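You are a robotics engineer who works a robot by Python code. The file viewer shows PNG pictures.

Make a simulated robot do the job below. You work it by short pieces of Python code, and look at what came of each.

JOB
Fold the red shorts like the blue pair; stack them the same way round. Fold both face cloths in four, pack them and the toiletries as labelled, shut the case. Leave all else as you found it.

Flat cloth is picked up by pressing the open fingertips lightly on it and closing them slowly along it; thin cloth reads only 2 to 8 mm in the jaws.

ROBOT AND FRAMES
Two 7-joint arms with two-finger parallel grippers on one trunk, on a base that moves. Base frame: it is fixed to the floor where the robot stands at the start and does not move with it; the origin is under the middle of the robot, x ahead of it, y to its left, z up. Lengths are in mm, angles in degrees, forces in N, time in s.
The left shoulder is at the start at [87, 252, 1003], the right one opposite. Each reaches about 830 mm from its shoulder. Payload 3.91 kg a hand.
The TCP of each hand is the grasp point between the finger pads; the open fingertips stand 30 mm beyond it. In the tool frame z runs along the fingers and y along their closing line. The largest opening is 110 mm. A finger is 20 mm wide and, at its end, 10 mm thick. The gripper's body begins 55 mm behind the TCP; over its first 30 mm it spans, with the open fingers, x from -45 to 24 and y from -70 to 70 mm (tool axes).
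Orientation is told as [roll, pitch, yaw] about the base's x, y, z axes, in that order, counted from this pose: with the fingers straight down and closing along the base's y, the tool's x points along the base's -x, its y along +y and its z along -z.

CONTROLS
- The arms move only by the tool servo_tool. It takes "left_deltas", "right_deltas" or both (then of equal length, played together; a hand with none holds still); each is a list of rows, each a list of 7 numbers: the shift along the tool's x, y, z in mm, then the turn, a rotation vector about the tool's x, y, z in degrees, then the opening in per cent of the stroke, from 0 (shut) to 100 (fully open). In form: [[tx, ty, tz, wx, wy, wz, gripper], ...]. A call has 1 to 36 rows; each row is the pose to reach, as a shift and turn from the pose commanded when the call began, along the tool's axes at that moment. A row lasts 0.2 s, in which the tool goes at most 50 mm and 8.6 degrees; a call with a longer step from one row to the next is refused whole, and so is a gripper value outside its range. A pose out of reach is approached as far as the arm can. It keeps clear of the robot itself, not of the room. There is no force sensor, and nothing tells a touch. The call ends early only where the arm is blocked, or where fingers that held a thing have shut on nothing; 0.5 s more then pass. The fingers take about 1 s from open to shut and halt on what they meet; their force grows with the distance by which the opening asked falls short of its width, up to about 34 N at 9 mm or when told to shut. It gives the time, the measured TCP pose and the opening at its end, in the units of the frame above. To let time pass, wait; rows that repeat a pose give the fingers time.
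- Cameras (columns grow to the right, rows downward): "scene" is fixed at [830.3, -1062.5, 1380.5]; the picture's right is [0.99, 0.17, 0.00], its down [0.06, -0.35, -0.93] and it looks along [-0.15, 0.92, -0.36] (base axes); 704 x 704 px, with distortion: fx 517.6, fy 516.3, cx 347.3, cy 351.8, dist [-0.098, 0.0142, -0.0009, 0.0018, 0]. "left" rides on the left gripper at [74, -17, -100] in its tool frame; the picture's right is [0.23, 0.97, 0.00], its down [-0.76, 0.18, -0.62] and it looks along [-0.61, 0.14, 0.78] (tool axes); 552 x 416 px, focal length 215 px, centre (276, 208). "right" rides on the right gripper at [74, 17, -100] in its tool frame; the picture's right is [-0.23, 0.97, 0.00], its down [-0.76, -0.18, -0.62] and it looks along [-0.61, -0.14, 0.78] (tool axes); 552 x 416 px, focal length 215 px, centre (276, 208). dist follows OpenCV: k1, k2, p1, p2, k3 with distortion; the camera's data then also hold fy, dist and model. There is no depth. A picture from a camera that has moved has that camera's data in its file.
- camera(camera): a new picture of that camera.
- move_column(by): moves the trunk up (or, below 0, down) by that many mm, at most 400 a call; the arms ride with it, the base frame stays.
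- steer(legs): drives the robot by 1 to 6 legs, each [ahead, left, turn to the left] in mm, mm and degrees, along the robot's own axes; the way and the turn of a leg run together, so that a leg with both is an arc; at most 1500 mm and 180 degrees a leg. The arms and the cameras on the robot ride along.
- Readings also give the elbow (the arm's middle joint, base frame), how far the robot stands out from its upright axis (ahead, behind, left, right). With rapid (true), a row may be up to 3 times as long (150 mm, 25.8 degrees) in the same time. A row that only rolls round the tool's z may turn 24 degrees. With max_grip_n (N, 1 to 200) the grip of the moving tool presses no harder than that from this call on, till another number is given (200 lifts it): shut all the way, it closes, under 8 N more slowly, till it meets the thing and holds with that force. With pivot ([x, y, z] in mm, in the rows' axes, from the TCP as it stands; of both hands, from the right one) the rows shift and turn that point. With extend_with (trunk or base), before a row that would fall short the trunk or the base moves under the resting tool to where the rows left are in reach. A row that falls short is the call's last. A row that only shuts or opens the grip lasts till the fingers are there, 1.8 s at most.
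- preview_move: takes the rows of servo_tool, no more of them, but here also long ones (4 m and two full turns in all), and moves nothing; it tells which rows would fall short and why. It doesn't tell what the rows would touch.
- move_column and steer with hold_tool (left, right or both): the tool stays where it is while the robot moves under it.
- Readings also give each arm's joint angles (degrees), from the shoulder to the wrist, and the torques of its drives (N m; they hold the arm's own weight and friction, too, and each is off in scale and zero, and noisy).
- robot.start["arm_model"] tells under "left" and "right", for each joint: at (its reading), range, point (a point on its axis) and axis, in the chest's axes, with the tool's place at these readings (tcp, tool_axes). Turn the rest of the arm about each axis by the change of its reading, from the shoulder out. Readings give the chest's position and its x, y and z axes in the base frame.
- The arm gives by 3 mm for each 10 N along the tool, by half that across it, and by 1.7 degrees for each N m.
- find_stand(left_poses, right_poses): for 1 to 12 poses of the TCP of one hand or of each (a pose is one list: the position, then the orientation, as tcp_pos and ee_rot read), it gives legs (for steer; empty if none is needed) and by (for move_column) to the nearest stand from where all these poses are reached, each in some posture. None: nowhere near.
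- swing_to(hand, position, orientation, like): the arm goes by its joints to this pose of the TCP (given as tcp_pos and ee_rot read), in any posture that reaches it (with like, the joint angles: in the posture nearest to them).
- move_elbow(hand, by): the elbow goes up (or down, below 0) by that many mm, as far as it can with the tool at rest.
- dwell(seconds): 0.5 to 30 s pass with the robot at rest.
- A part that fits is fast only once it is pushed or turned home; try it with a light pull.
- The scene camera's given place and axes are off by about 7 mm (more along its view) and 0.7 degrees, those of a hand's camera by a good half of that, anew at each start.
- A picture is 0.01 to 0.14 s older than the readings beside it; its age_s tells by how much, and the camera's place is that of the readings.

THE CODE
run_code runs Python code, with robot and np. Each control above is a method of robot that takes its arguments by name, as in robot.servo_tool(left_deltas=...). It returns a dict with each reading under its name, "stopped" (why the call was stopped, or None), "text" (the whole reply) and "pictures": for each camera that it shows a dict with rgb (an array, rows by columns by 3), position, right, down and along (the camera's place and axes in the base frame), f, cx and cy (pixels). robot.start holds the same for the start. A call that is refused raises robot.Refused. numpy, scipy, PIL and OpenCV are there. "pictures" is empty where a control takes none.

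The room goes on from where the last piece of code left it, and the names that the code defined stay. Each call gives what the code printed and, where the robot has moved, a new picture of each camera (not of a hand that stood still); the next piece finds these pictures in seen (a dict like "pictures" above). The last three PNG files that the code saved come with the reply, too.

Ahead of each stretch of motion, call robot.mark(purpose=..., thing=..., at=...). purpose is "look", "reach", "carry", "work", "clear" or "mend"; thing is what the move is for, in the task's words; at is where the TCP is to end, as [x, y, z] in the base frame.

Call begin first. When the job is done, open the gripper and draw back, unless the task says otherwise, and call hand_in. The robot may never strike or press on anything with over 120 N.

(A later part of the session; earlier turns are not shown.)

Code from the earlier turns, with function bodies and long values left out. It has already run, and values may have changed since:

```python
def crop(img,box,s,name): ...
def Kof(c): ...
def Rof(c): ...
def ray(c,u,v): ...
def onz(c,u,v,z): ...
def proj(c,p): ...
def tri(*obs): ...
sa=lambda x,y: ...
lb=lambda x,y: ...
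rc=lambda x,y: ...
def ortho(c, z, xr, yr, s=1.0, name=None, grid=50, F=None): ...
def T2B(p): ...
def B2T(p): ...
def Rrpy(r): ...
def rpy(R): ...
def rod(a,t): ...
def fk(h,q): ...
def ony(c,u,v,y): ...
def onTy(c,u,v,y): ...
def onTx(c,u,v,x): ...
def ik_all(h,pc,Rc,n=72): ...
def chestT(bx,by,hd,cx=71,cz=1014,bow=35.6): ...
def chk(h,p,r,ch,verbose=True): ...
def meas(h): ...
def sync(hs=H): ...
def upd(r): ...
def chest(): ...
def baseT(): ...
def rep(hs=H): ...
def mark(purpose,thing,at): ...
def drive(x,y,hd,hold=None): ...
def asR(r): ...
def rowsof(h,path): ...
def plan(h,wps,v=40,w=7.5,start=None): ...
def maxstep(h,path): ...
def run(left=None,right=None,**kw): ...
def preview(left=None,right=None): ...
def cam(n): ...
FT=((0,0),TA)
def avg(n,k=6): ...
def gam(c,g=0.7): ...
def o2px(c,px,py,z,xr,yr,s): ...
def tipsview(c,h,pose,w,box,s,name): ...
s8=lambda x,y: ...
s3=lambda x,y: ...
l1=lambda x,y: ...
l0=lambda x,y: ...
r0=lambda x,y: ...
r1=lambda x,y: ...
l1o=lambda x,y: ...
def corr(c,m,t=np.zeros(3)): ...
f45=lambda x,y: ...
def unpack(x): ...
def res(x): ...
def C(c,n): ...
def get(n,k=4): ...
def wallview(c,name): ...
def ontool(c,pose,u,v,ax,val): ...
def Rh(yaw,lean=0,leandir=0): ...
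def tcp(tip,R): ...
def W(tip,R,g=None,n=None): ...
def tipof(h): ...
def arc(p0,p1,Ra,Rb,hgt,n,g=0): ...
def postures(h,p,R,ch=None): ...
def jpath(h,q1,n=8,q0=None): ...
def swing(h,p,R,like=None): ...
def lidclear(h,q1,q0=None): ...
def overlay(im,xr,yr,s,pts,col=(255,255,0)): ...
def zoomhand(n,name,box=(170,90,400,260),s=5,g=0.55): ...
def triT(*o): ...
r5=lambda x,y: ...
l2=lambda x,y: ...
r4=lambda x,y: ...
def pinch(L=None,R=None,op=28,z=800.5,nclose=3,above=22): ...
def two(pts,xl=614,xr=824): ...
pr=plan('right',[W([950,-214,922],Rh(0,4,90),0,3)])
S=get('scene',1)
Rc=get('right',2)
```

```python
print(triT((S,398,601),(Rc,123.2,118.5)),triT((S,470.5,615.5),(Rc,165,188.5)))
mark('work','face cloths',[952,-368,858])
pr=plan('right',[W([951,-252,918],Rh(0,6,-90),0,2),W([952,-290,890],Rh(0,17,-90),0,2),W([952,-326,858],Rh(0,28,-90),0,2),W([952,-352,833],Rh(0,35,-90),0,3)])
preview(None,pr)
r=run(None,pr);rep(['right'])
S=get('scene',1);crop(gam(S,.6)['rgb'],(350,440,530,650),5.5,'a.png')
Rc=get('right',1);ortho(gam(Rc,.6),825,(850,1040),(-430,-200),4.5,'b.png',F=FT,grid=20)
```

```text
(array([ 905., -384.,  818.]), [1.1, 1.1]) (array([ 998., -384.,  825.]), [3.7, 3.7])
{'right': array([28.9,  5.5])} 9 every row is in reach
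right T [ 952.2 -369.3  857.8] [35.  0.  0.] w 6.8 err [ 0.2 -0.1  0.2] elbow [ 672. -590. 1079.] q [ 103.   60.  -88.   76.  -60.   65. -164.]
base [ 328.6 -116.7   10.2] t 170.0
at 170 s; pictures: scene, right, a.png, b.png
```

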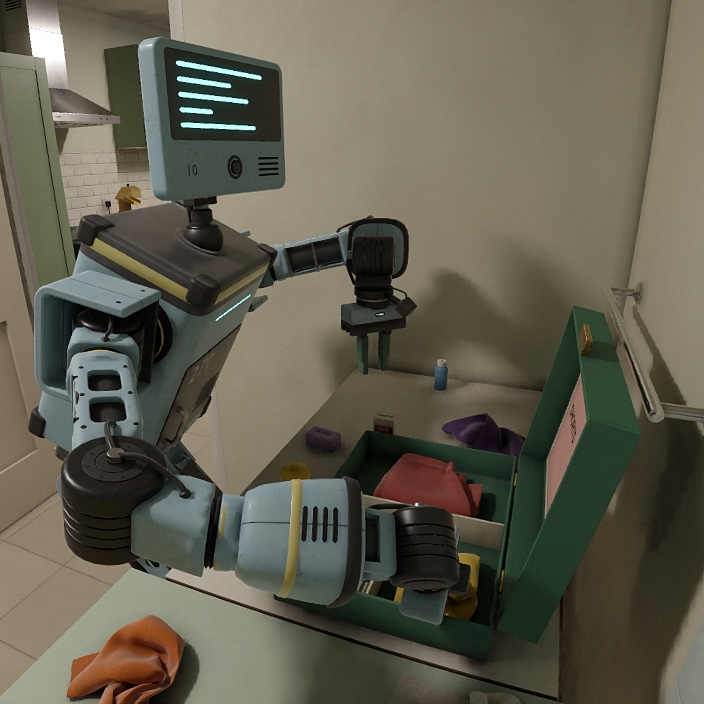

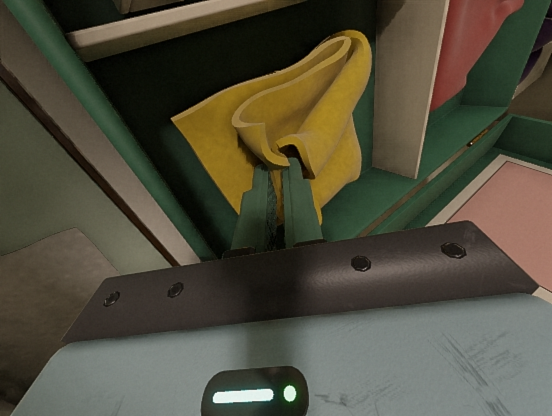

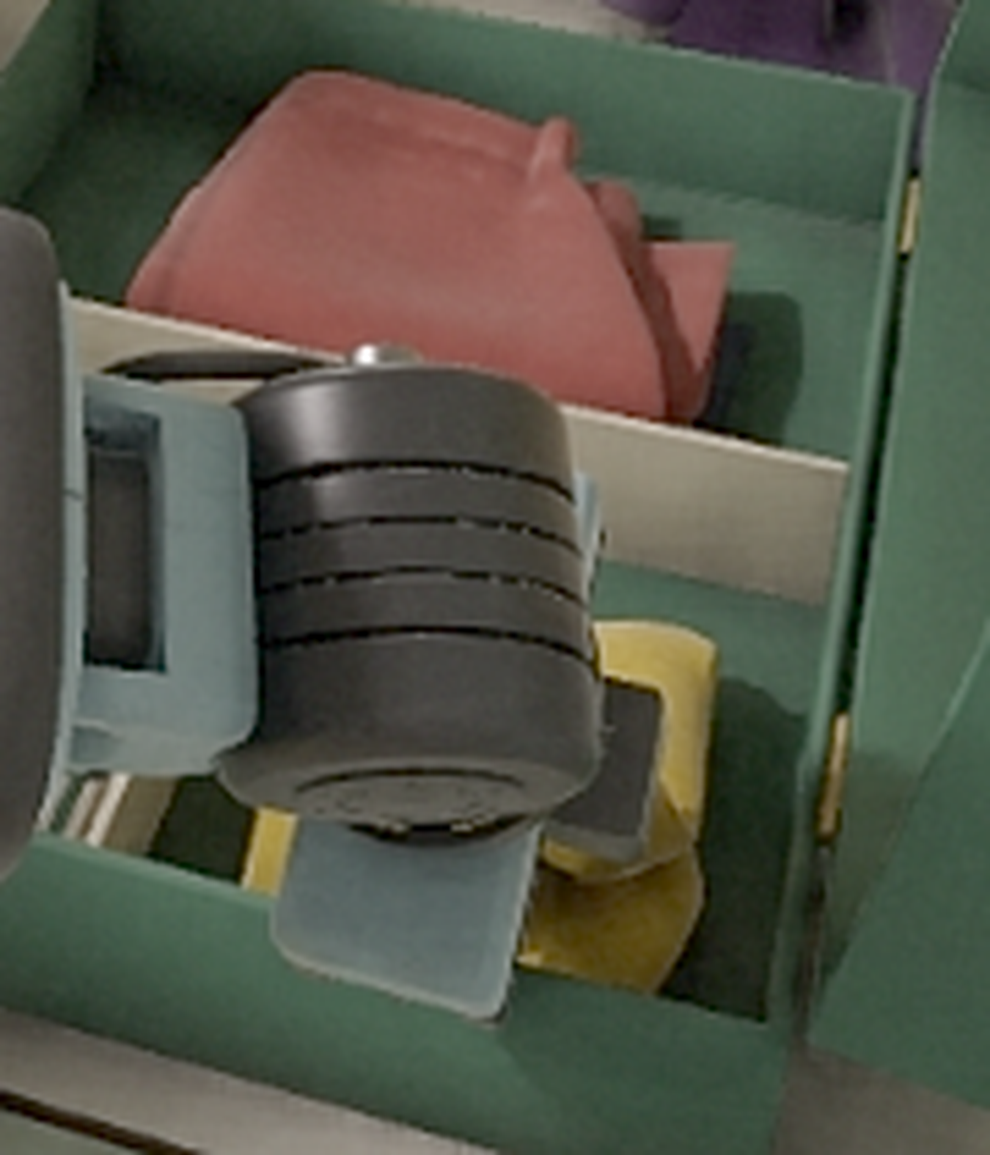

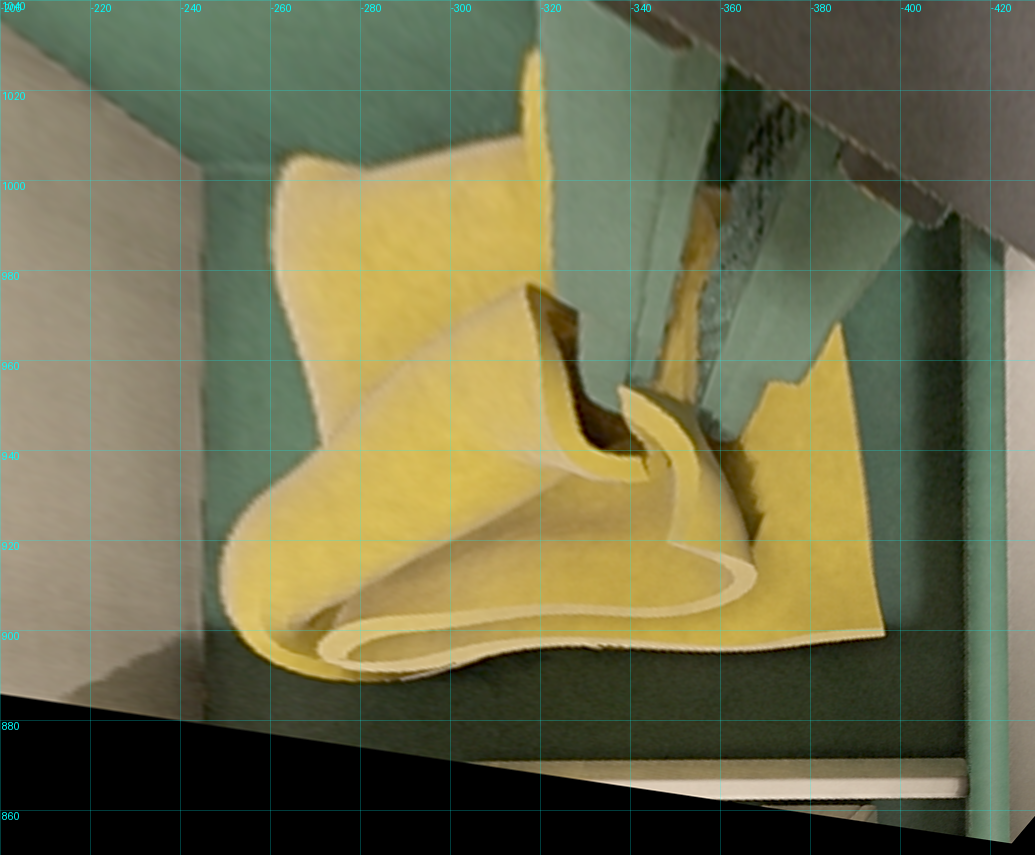

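```python
Rr=Rh(0,35,-90)
mark('clear','face cloths',[955,-345,930])
run(None,plan('right',[W([952,-363,832],Rr,0,2),W([952,-363,832],Rr,22,1)]))
pr=plan('right',[W([952,-390,868],Rh(0,30,-90),22,3),W([952,-375,905],Rh(-8,15,-90),26,3),W([950,-345,905],Rh(-15),30,3)])
r=run(None,pr);rep(['right'])
S=get('scene',2);crop(gam(S,.6)['rgb'],(370,500,520,650),7,'a.png')
Rc=get('right',2);ortho(gam(Rc,.6),825,(850,1040),(-430,-200),4.5,'b.png',F=FT,grid=20)
```

```text
right T [ 949.9 -345.3  935.2] [ -0.3   0.  -15. ] w 29.6 err [-0.1 -0.3  0.2] elbow [ 715. -543. 1142.] q [ 122.   50.  -97.   85.  -87.   87. -119.]
base [ 328.7 -116.7   10.2] t 173.1
at 173 s; pictures: scene, right, a.png, b.png
```

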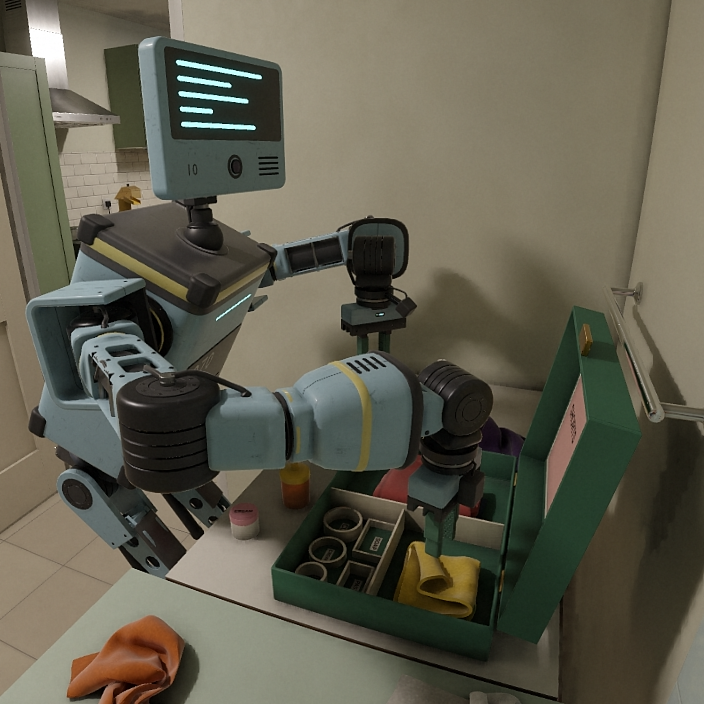

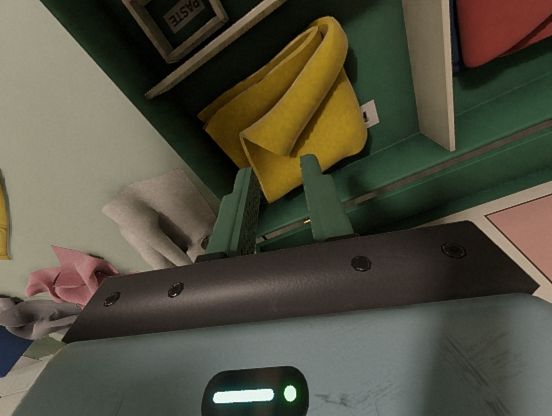

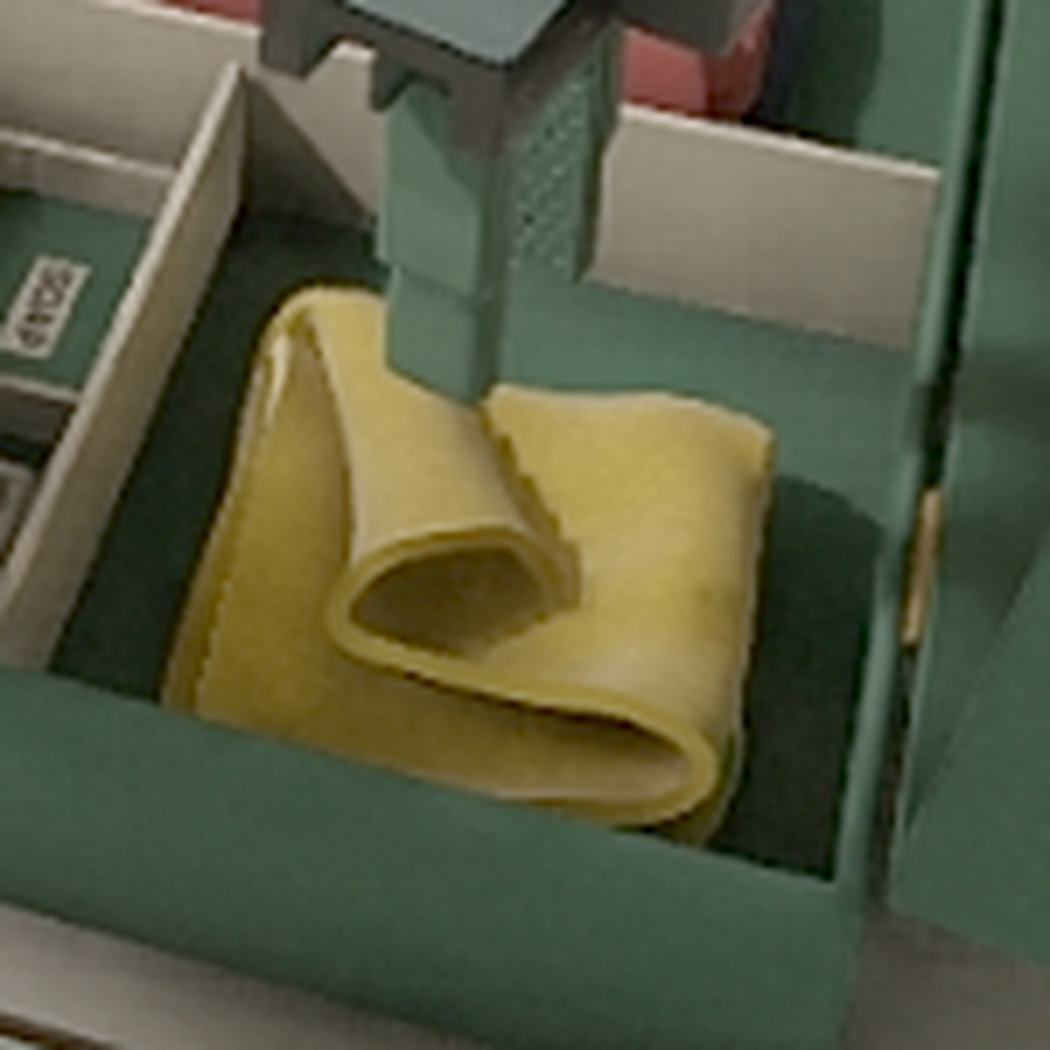

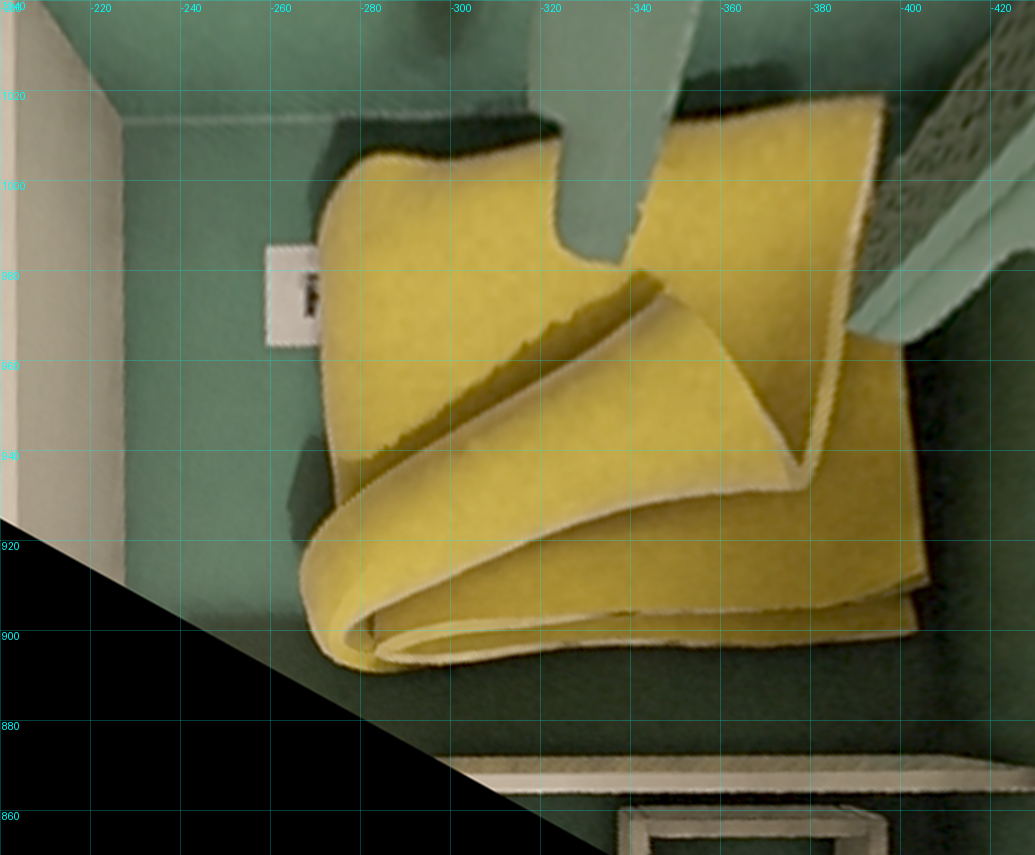

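```python
s7=lambda x,y:(S,370+x/7-.5,500+y/7-.5)
def fromortho(c,px,py,z,xr,yr,s): return (c,*o2px(c,px,py,z,xr,yr,s))
ro=lambda x,y:fromortho(Rc,x,y,825,(850,1040),(-430,-200),4.5)
print('loop',triT(s7(335,622),ro(806,486)),'top of cone',triT(s7(510,530),ro(672,297)),'far corner',triT(s7(710,745),ro(880,98)),'fold near',triT(s7(300,295),ro(305,590)),'fold far',triT(s7(770,435),ro(360,160)))
print('corner',onTy(*s7(568,598),-348),onTy(*s7(568,598),-340),'edge mid',onTy(*s7(560,700),-378))
```

```text
loop (array([ 928., -374.,  841.]), [0.4, 0.4]) top of cone (array([ 959., -346.,  850.]), [4.0, 4.0]) far corner (array([1002., -387.,  848.]), [1.5, 1.5]) fold near (array([ 902., -271.,  830.]), [6.5, 6.5]) fold far (array([1001., -281.,  828.]), [1.6, 1.6])
corner [ 968.4 -348.   835.1] [ 967.6 -340.   827. ] edge mid [ 972.  -378.   839.3]
at 173 s; pictures: none, as the robot has not moved
```

```python
mark('mend','face cloths',[890,-377,868])
Rs=Rh(0)
pr=plan('right',[W([982,-338,880],Rh(-5),0,4),W([987,-338,838],Rs,0,3),W([960,-348,837],Rs,0,3),W([925,-362,842],Rs,0,3),W([890,-377,837],Rs,0,3),W([886,-380,865],Rs,0,2),W([915,-375,910],Rh(-10),20,3)])
preview(None,pr)
r=run(None,pr);rep(['right'])
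S=get('scene',2);crop(gam(S,.6)['rgb'],(370,500,520,650),7,'a.png')
Rc=get('right',2);ortho(gam(Rc,.6),830,(850,1040),(-430,-200),4.5,'b.png',F=FT,grid=20)
```

```text
{'right': array([21.6,  3.3])} 21 every row is in reach
right T [ 914.6 -375.7  939.5] [ 0.   0.1 -9.9] w 20.4 err [-0.4 -0.7 -0.5] elbow [ 684. -580. 1142.] q [ 123.   58.  -97.   95.  -87.   88. -123.]
base [ 328.6 -116.7   10.2] t 177.7
at 178 s; pictures: scene, right, a.png, b.png
```

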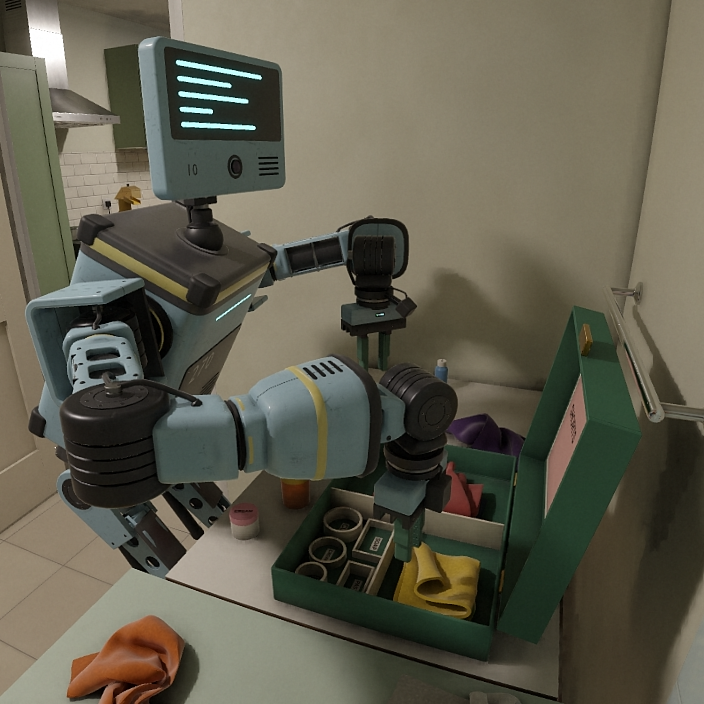

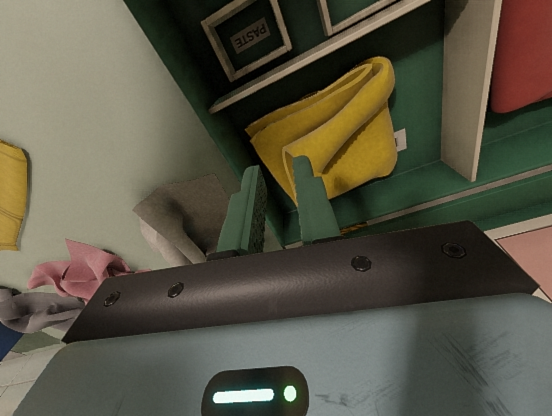

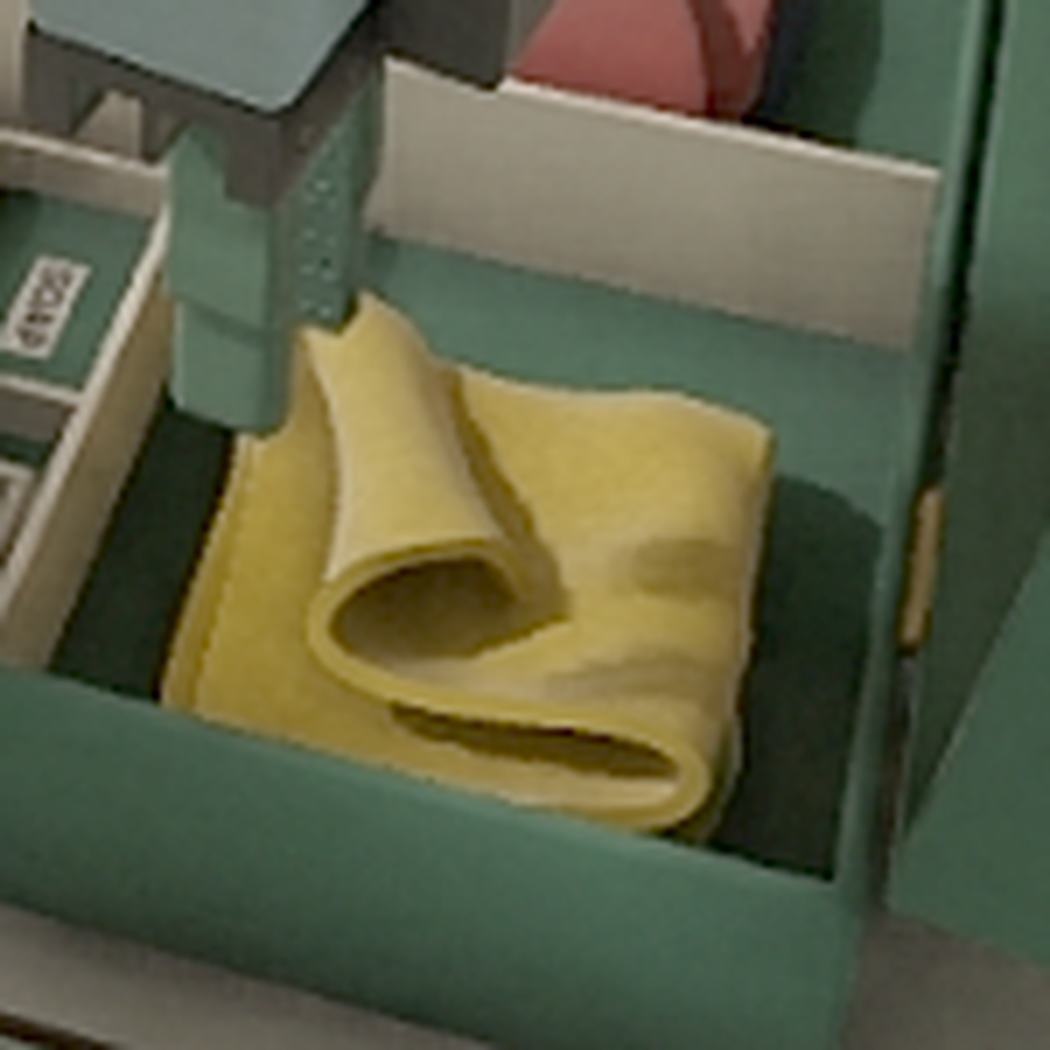

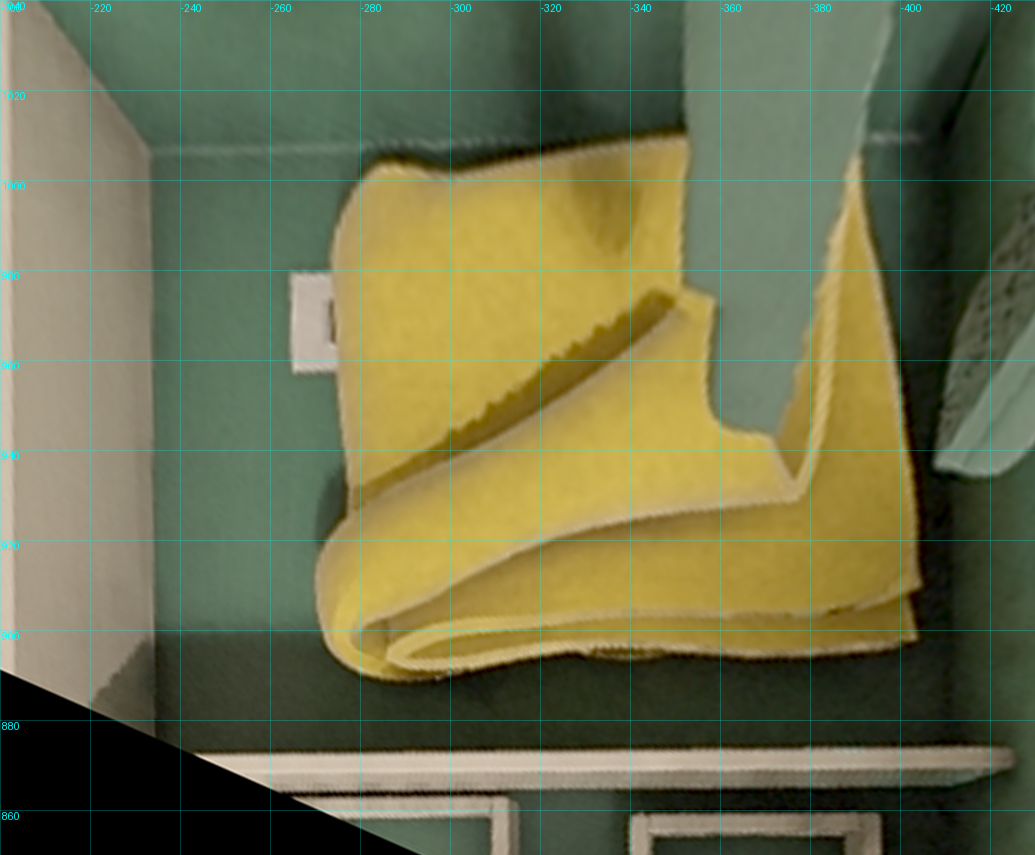

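```python
mark('mend','face cloths',[955,-338,862])
Rs=Rh(-10,10,-10)
pr=plan('right',[W([945,-345,880],Rh(-10,5,-10),56,3),W([952,-339,852],Rs,56,2),W([952,-339,832],Rs,56,2)])
r=run(None,pr);rep(['right'])
Rc=get('right',1);crop(gam(Rc,.6)['rgb'],(150,20,420,260),4.5,'a.png')
r=run(None,plan('right',[W([952,-339,832],Rs,0,2)]));rep(['right'])
Rc=get('right',1);crop(gam(Rc,.6)['rgb'],(150,20,420,260),4.5,'b.png')
S=get('scene',1);crop(gam(S,.6)['rgb'],(370,500,520,650),7,'c.png')
```

```text
right T [ 956.7 -340.2  861.4] [-0.  10.  -9.9] w 55.6 err [-0.4 -0.3 -0.1] elbow [ 734. -510. 1104.] q [ 114.   43.  -97.   71.  -82.   86. -133.]
base [ 328.7 -116.7   10.2] t 179.4
right T [ 956.5 -340.   861.5] [-0.  10.  -9.9] w 4.0 err [-0.7 -0.1 -0. ] elbow [ 734. -510. 1104.] q [ 114.   43.  -97.   71.  -82.   86. -133.]
base [ 328.7 -116.7   10.2] t 181.2
at 181 s; pictures: scene, right, a.png, b.png, c.png
```

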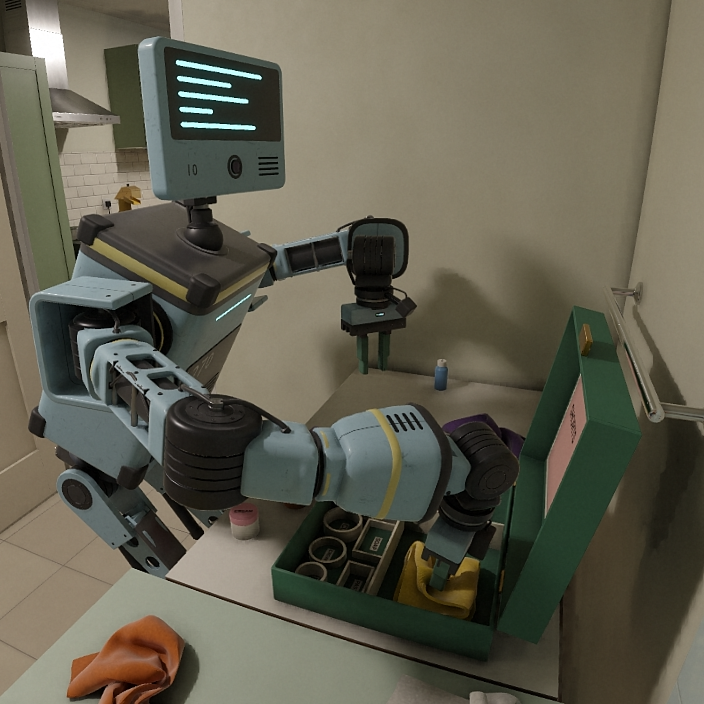

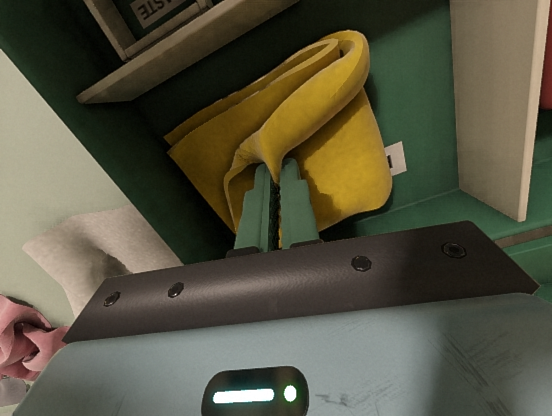

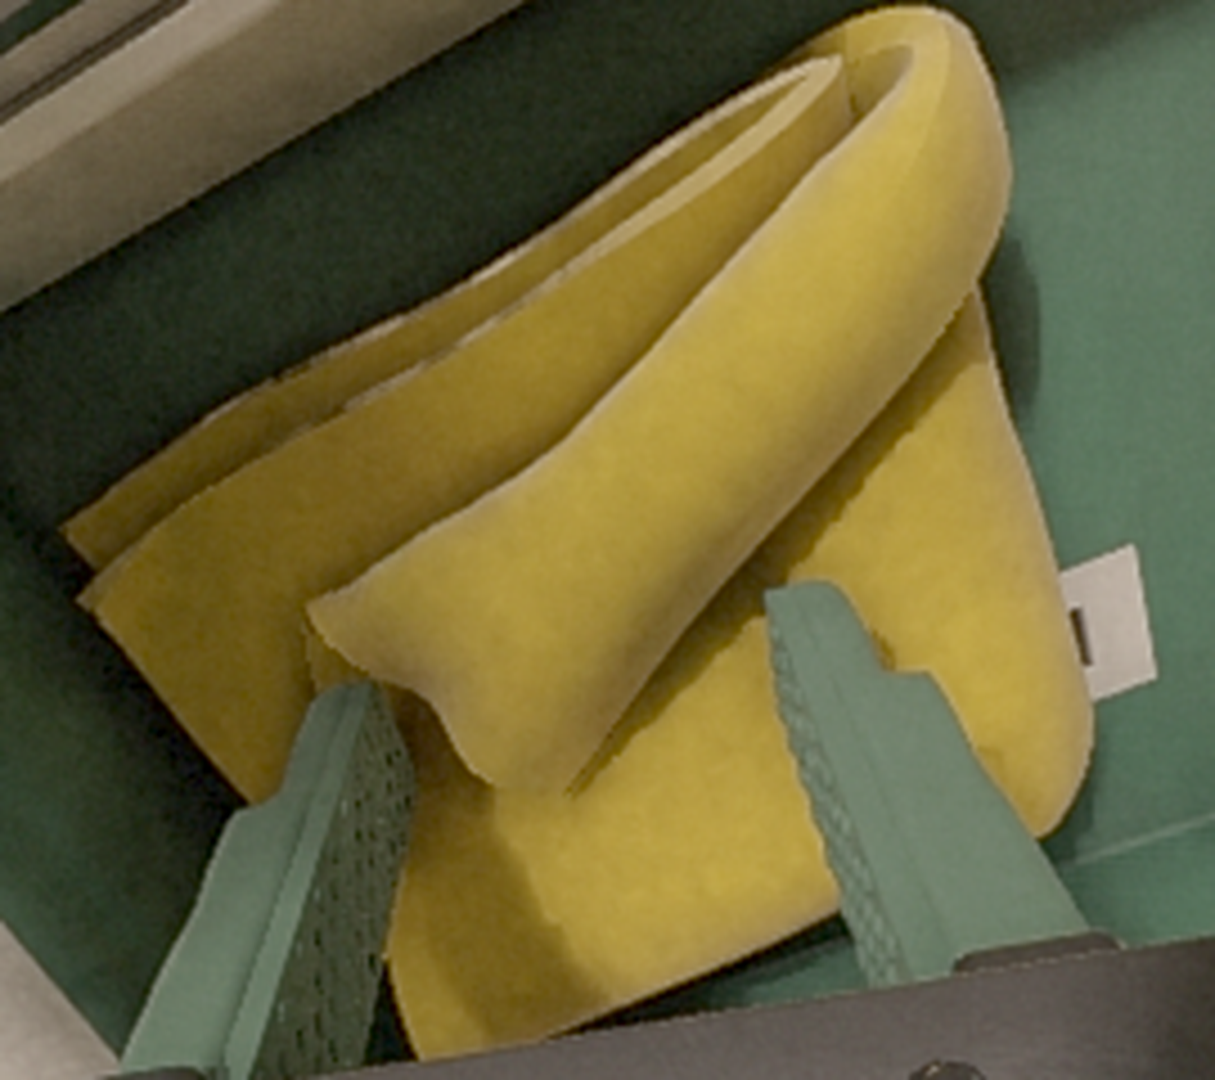

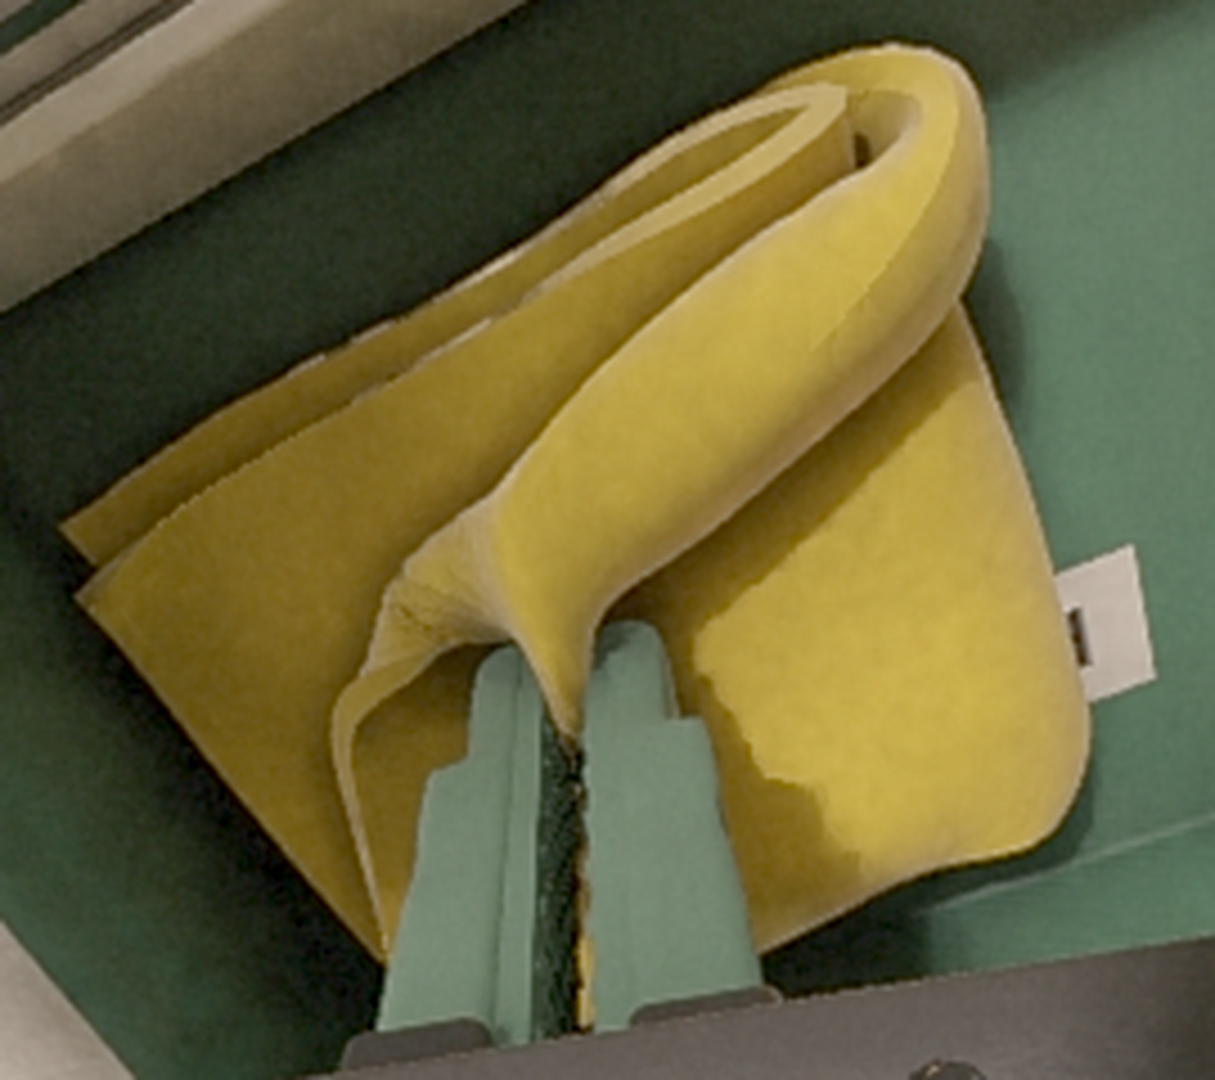

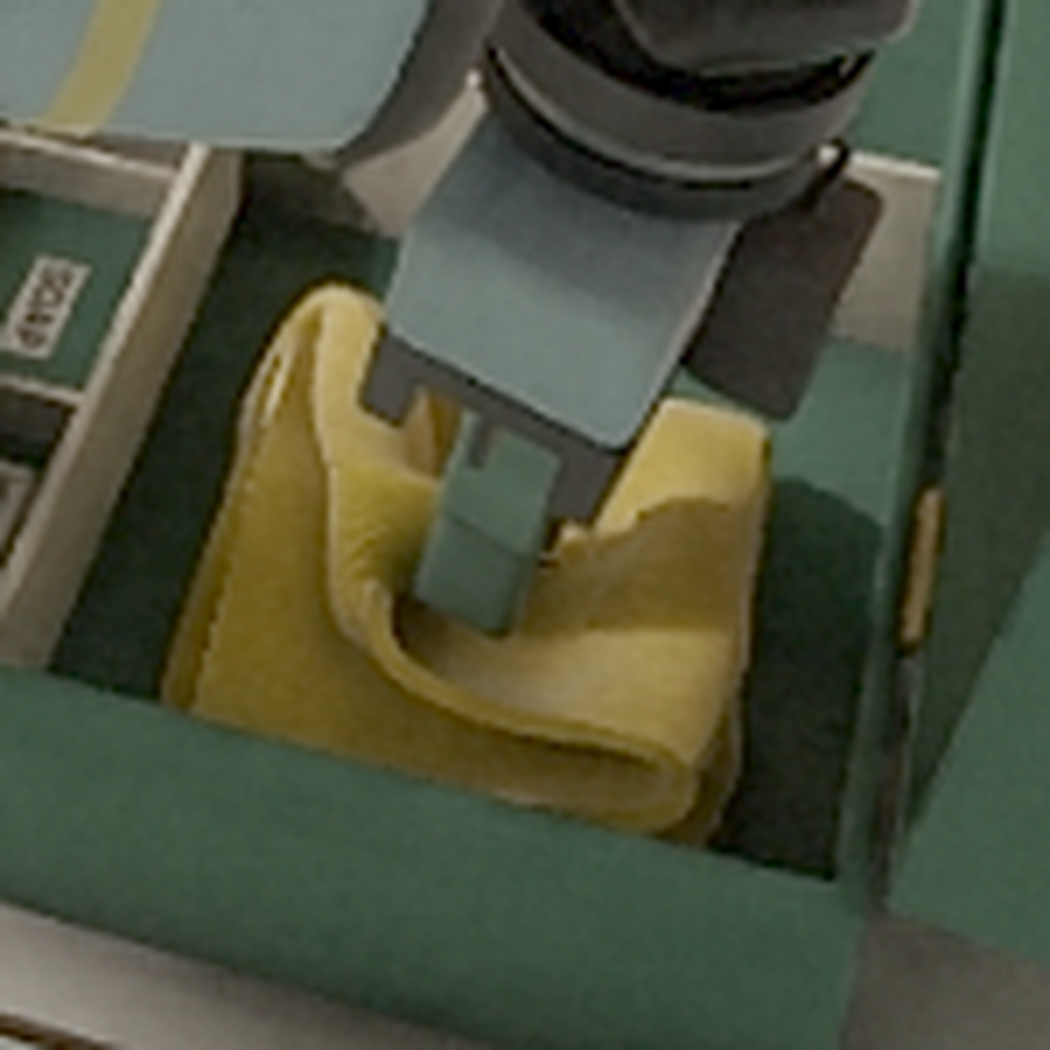

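```python
mark('mend','face cloths',[882,-384,872])
pr=plan('right',[W([945,-348,862],Rh(-6,4,0),0,3),W([918,-366,868],Rh(0,10,185),0,3),W([892,-382,848],Rh(8,24,195),0,3)])
preview(None,pr)
r=run(None,pr);rep(['right'])
Rc=get('right',1);crop(gam(Rc,.6)['rgb'],(150,20,450,260),4.2,'b.png')
S=get('scene',1);crop(gam(S,.6)['rgb'],(370,500,520,650),7,'c.png')
```

```text
{'right': array([16.6,  5.4])} 9 every row is in reach
right T [ 881.2 -385.1  877.8] [  3.2 -24.1   7.4] w 4.0 err [1.  0.  2.4] elbow [ 614. -639. 1114.] q [ 115.   74. -100.  119. -115.   61. -126.]
base [ 328.7 -116.7   10.2] t 183.4
at 183 s; pictures: scene, right, b.png, c.png
```

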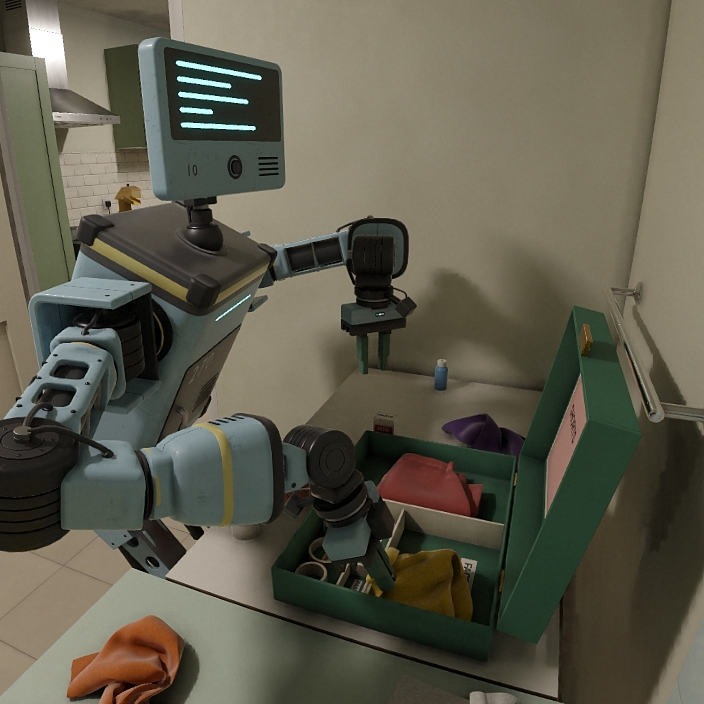

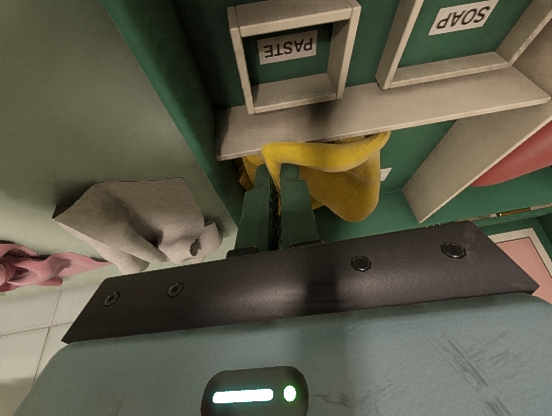

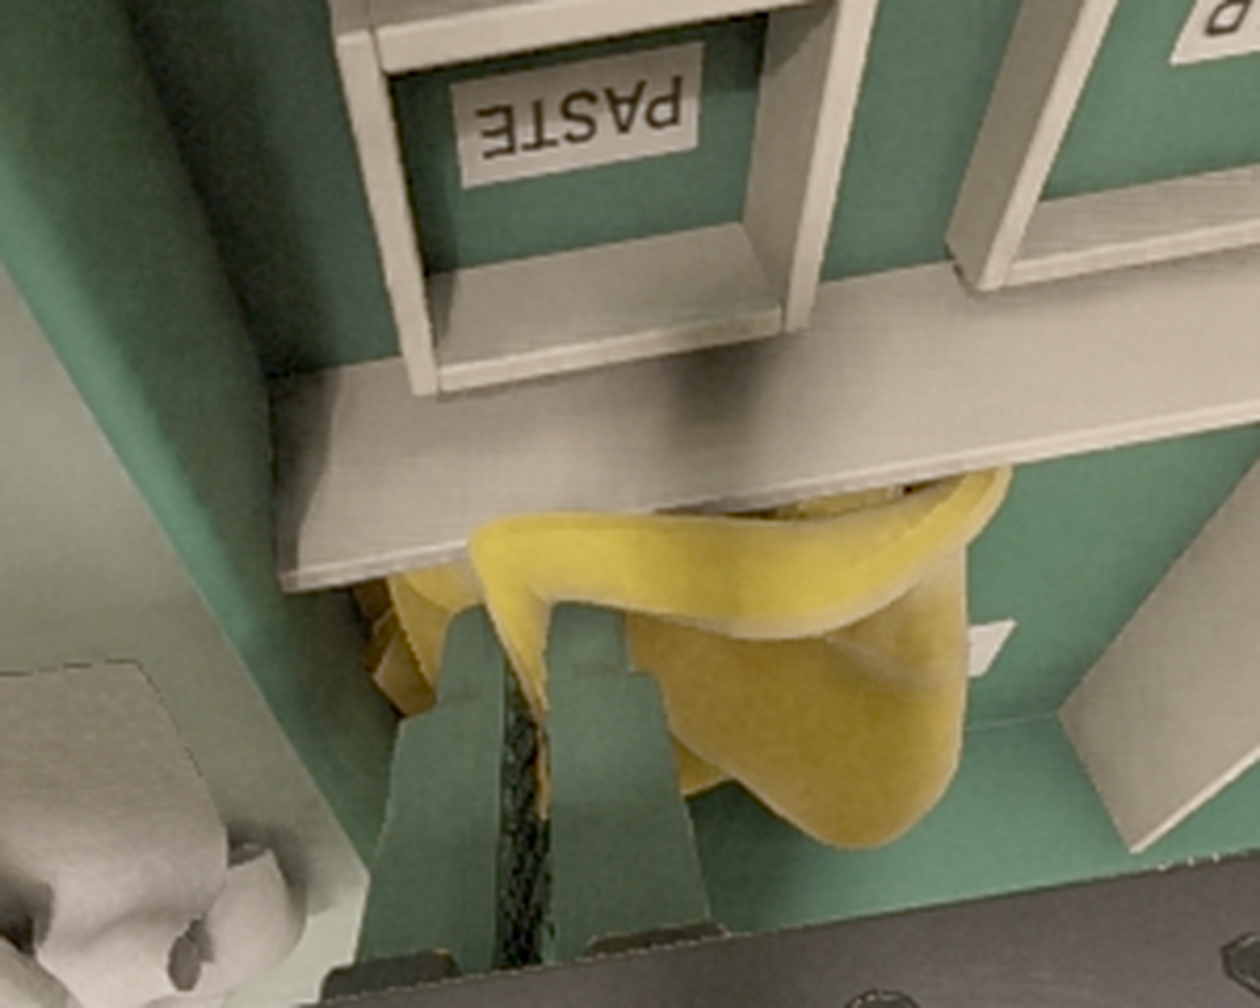

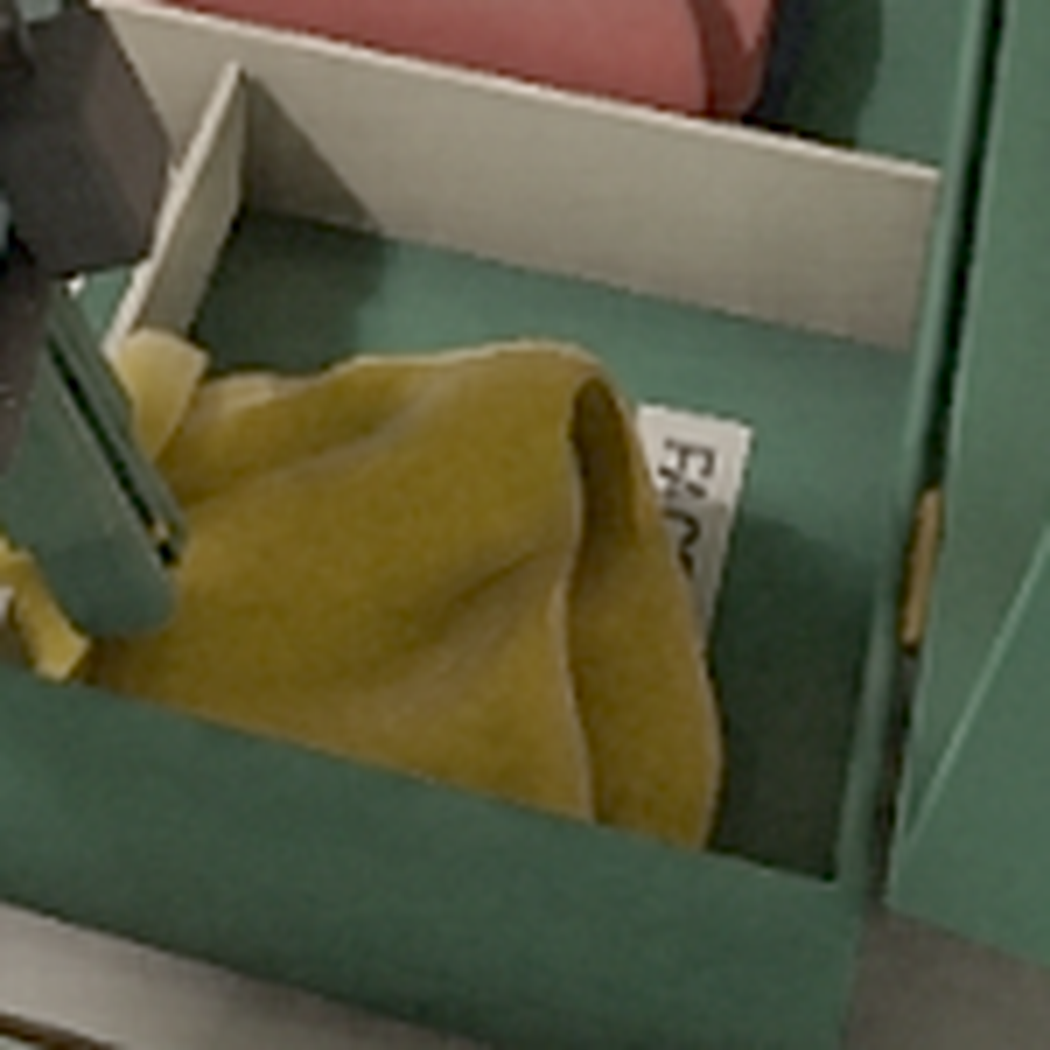

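```python
mark('mend','face cloths',[885,-382,910])
Rr=Rh(8,38,192)
pr=plan('right',[W([903,-378,884],Rr,0,4)])
preview(None,pr)
r=run(None,pr);rep(['right'])
Rc=get('right',1);crop(gam(Rc,.6)['rgb'],(150,20,450,260),4.2,'b.png')
S=get('scene',1);crop(gam(S,.6)['rgb'],(350,500,520,650),7,'c.png')
```

```text
{'right': array([8.2, 3.5])} 4 every row is in reach
right T [ 883.8 -382.1  907.5] [  3.2 -37.9   6.8] w 4.0 err [-1.1 -0.2 -0.1] elbow [ 591. -651. 1114.] q [ 113.   78.  -99.  127. -131.   57. -116.]
base [ 328.6 -116.7   10.2] t 184.7
at 185 s; pictures: scene, right, b.png, c.png
```

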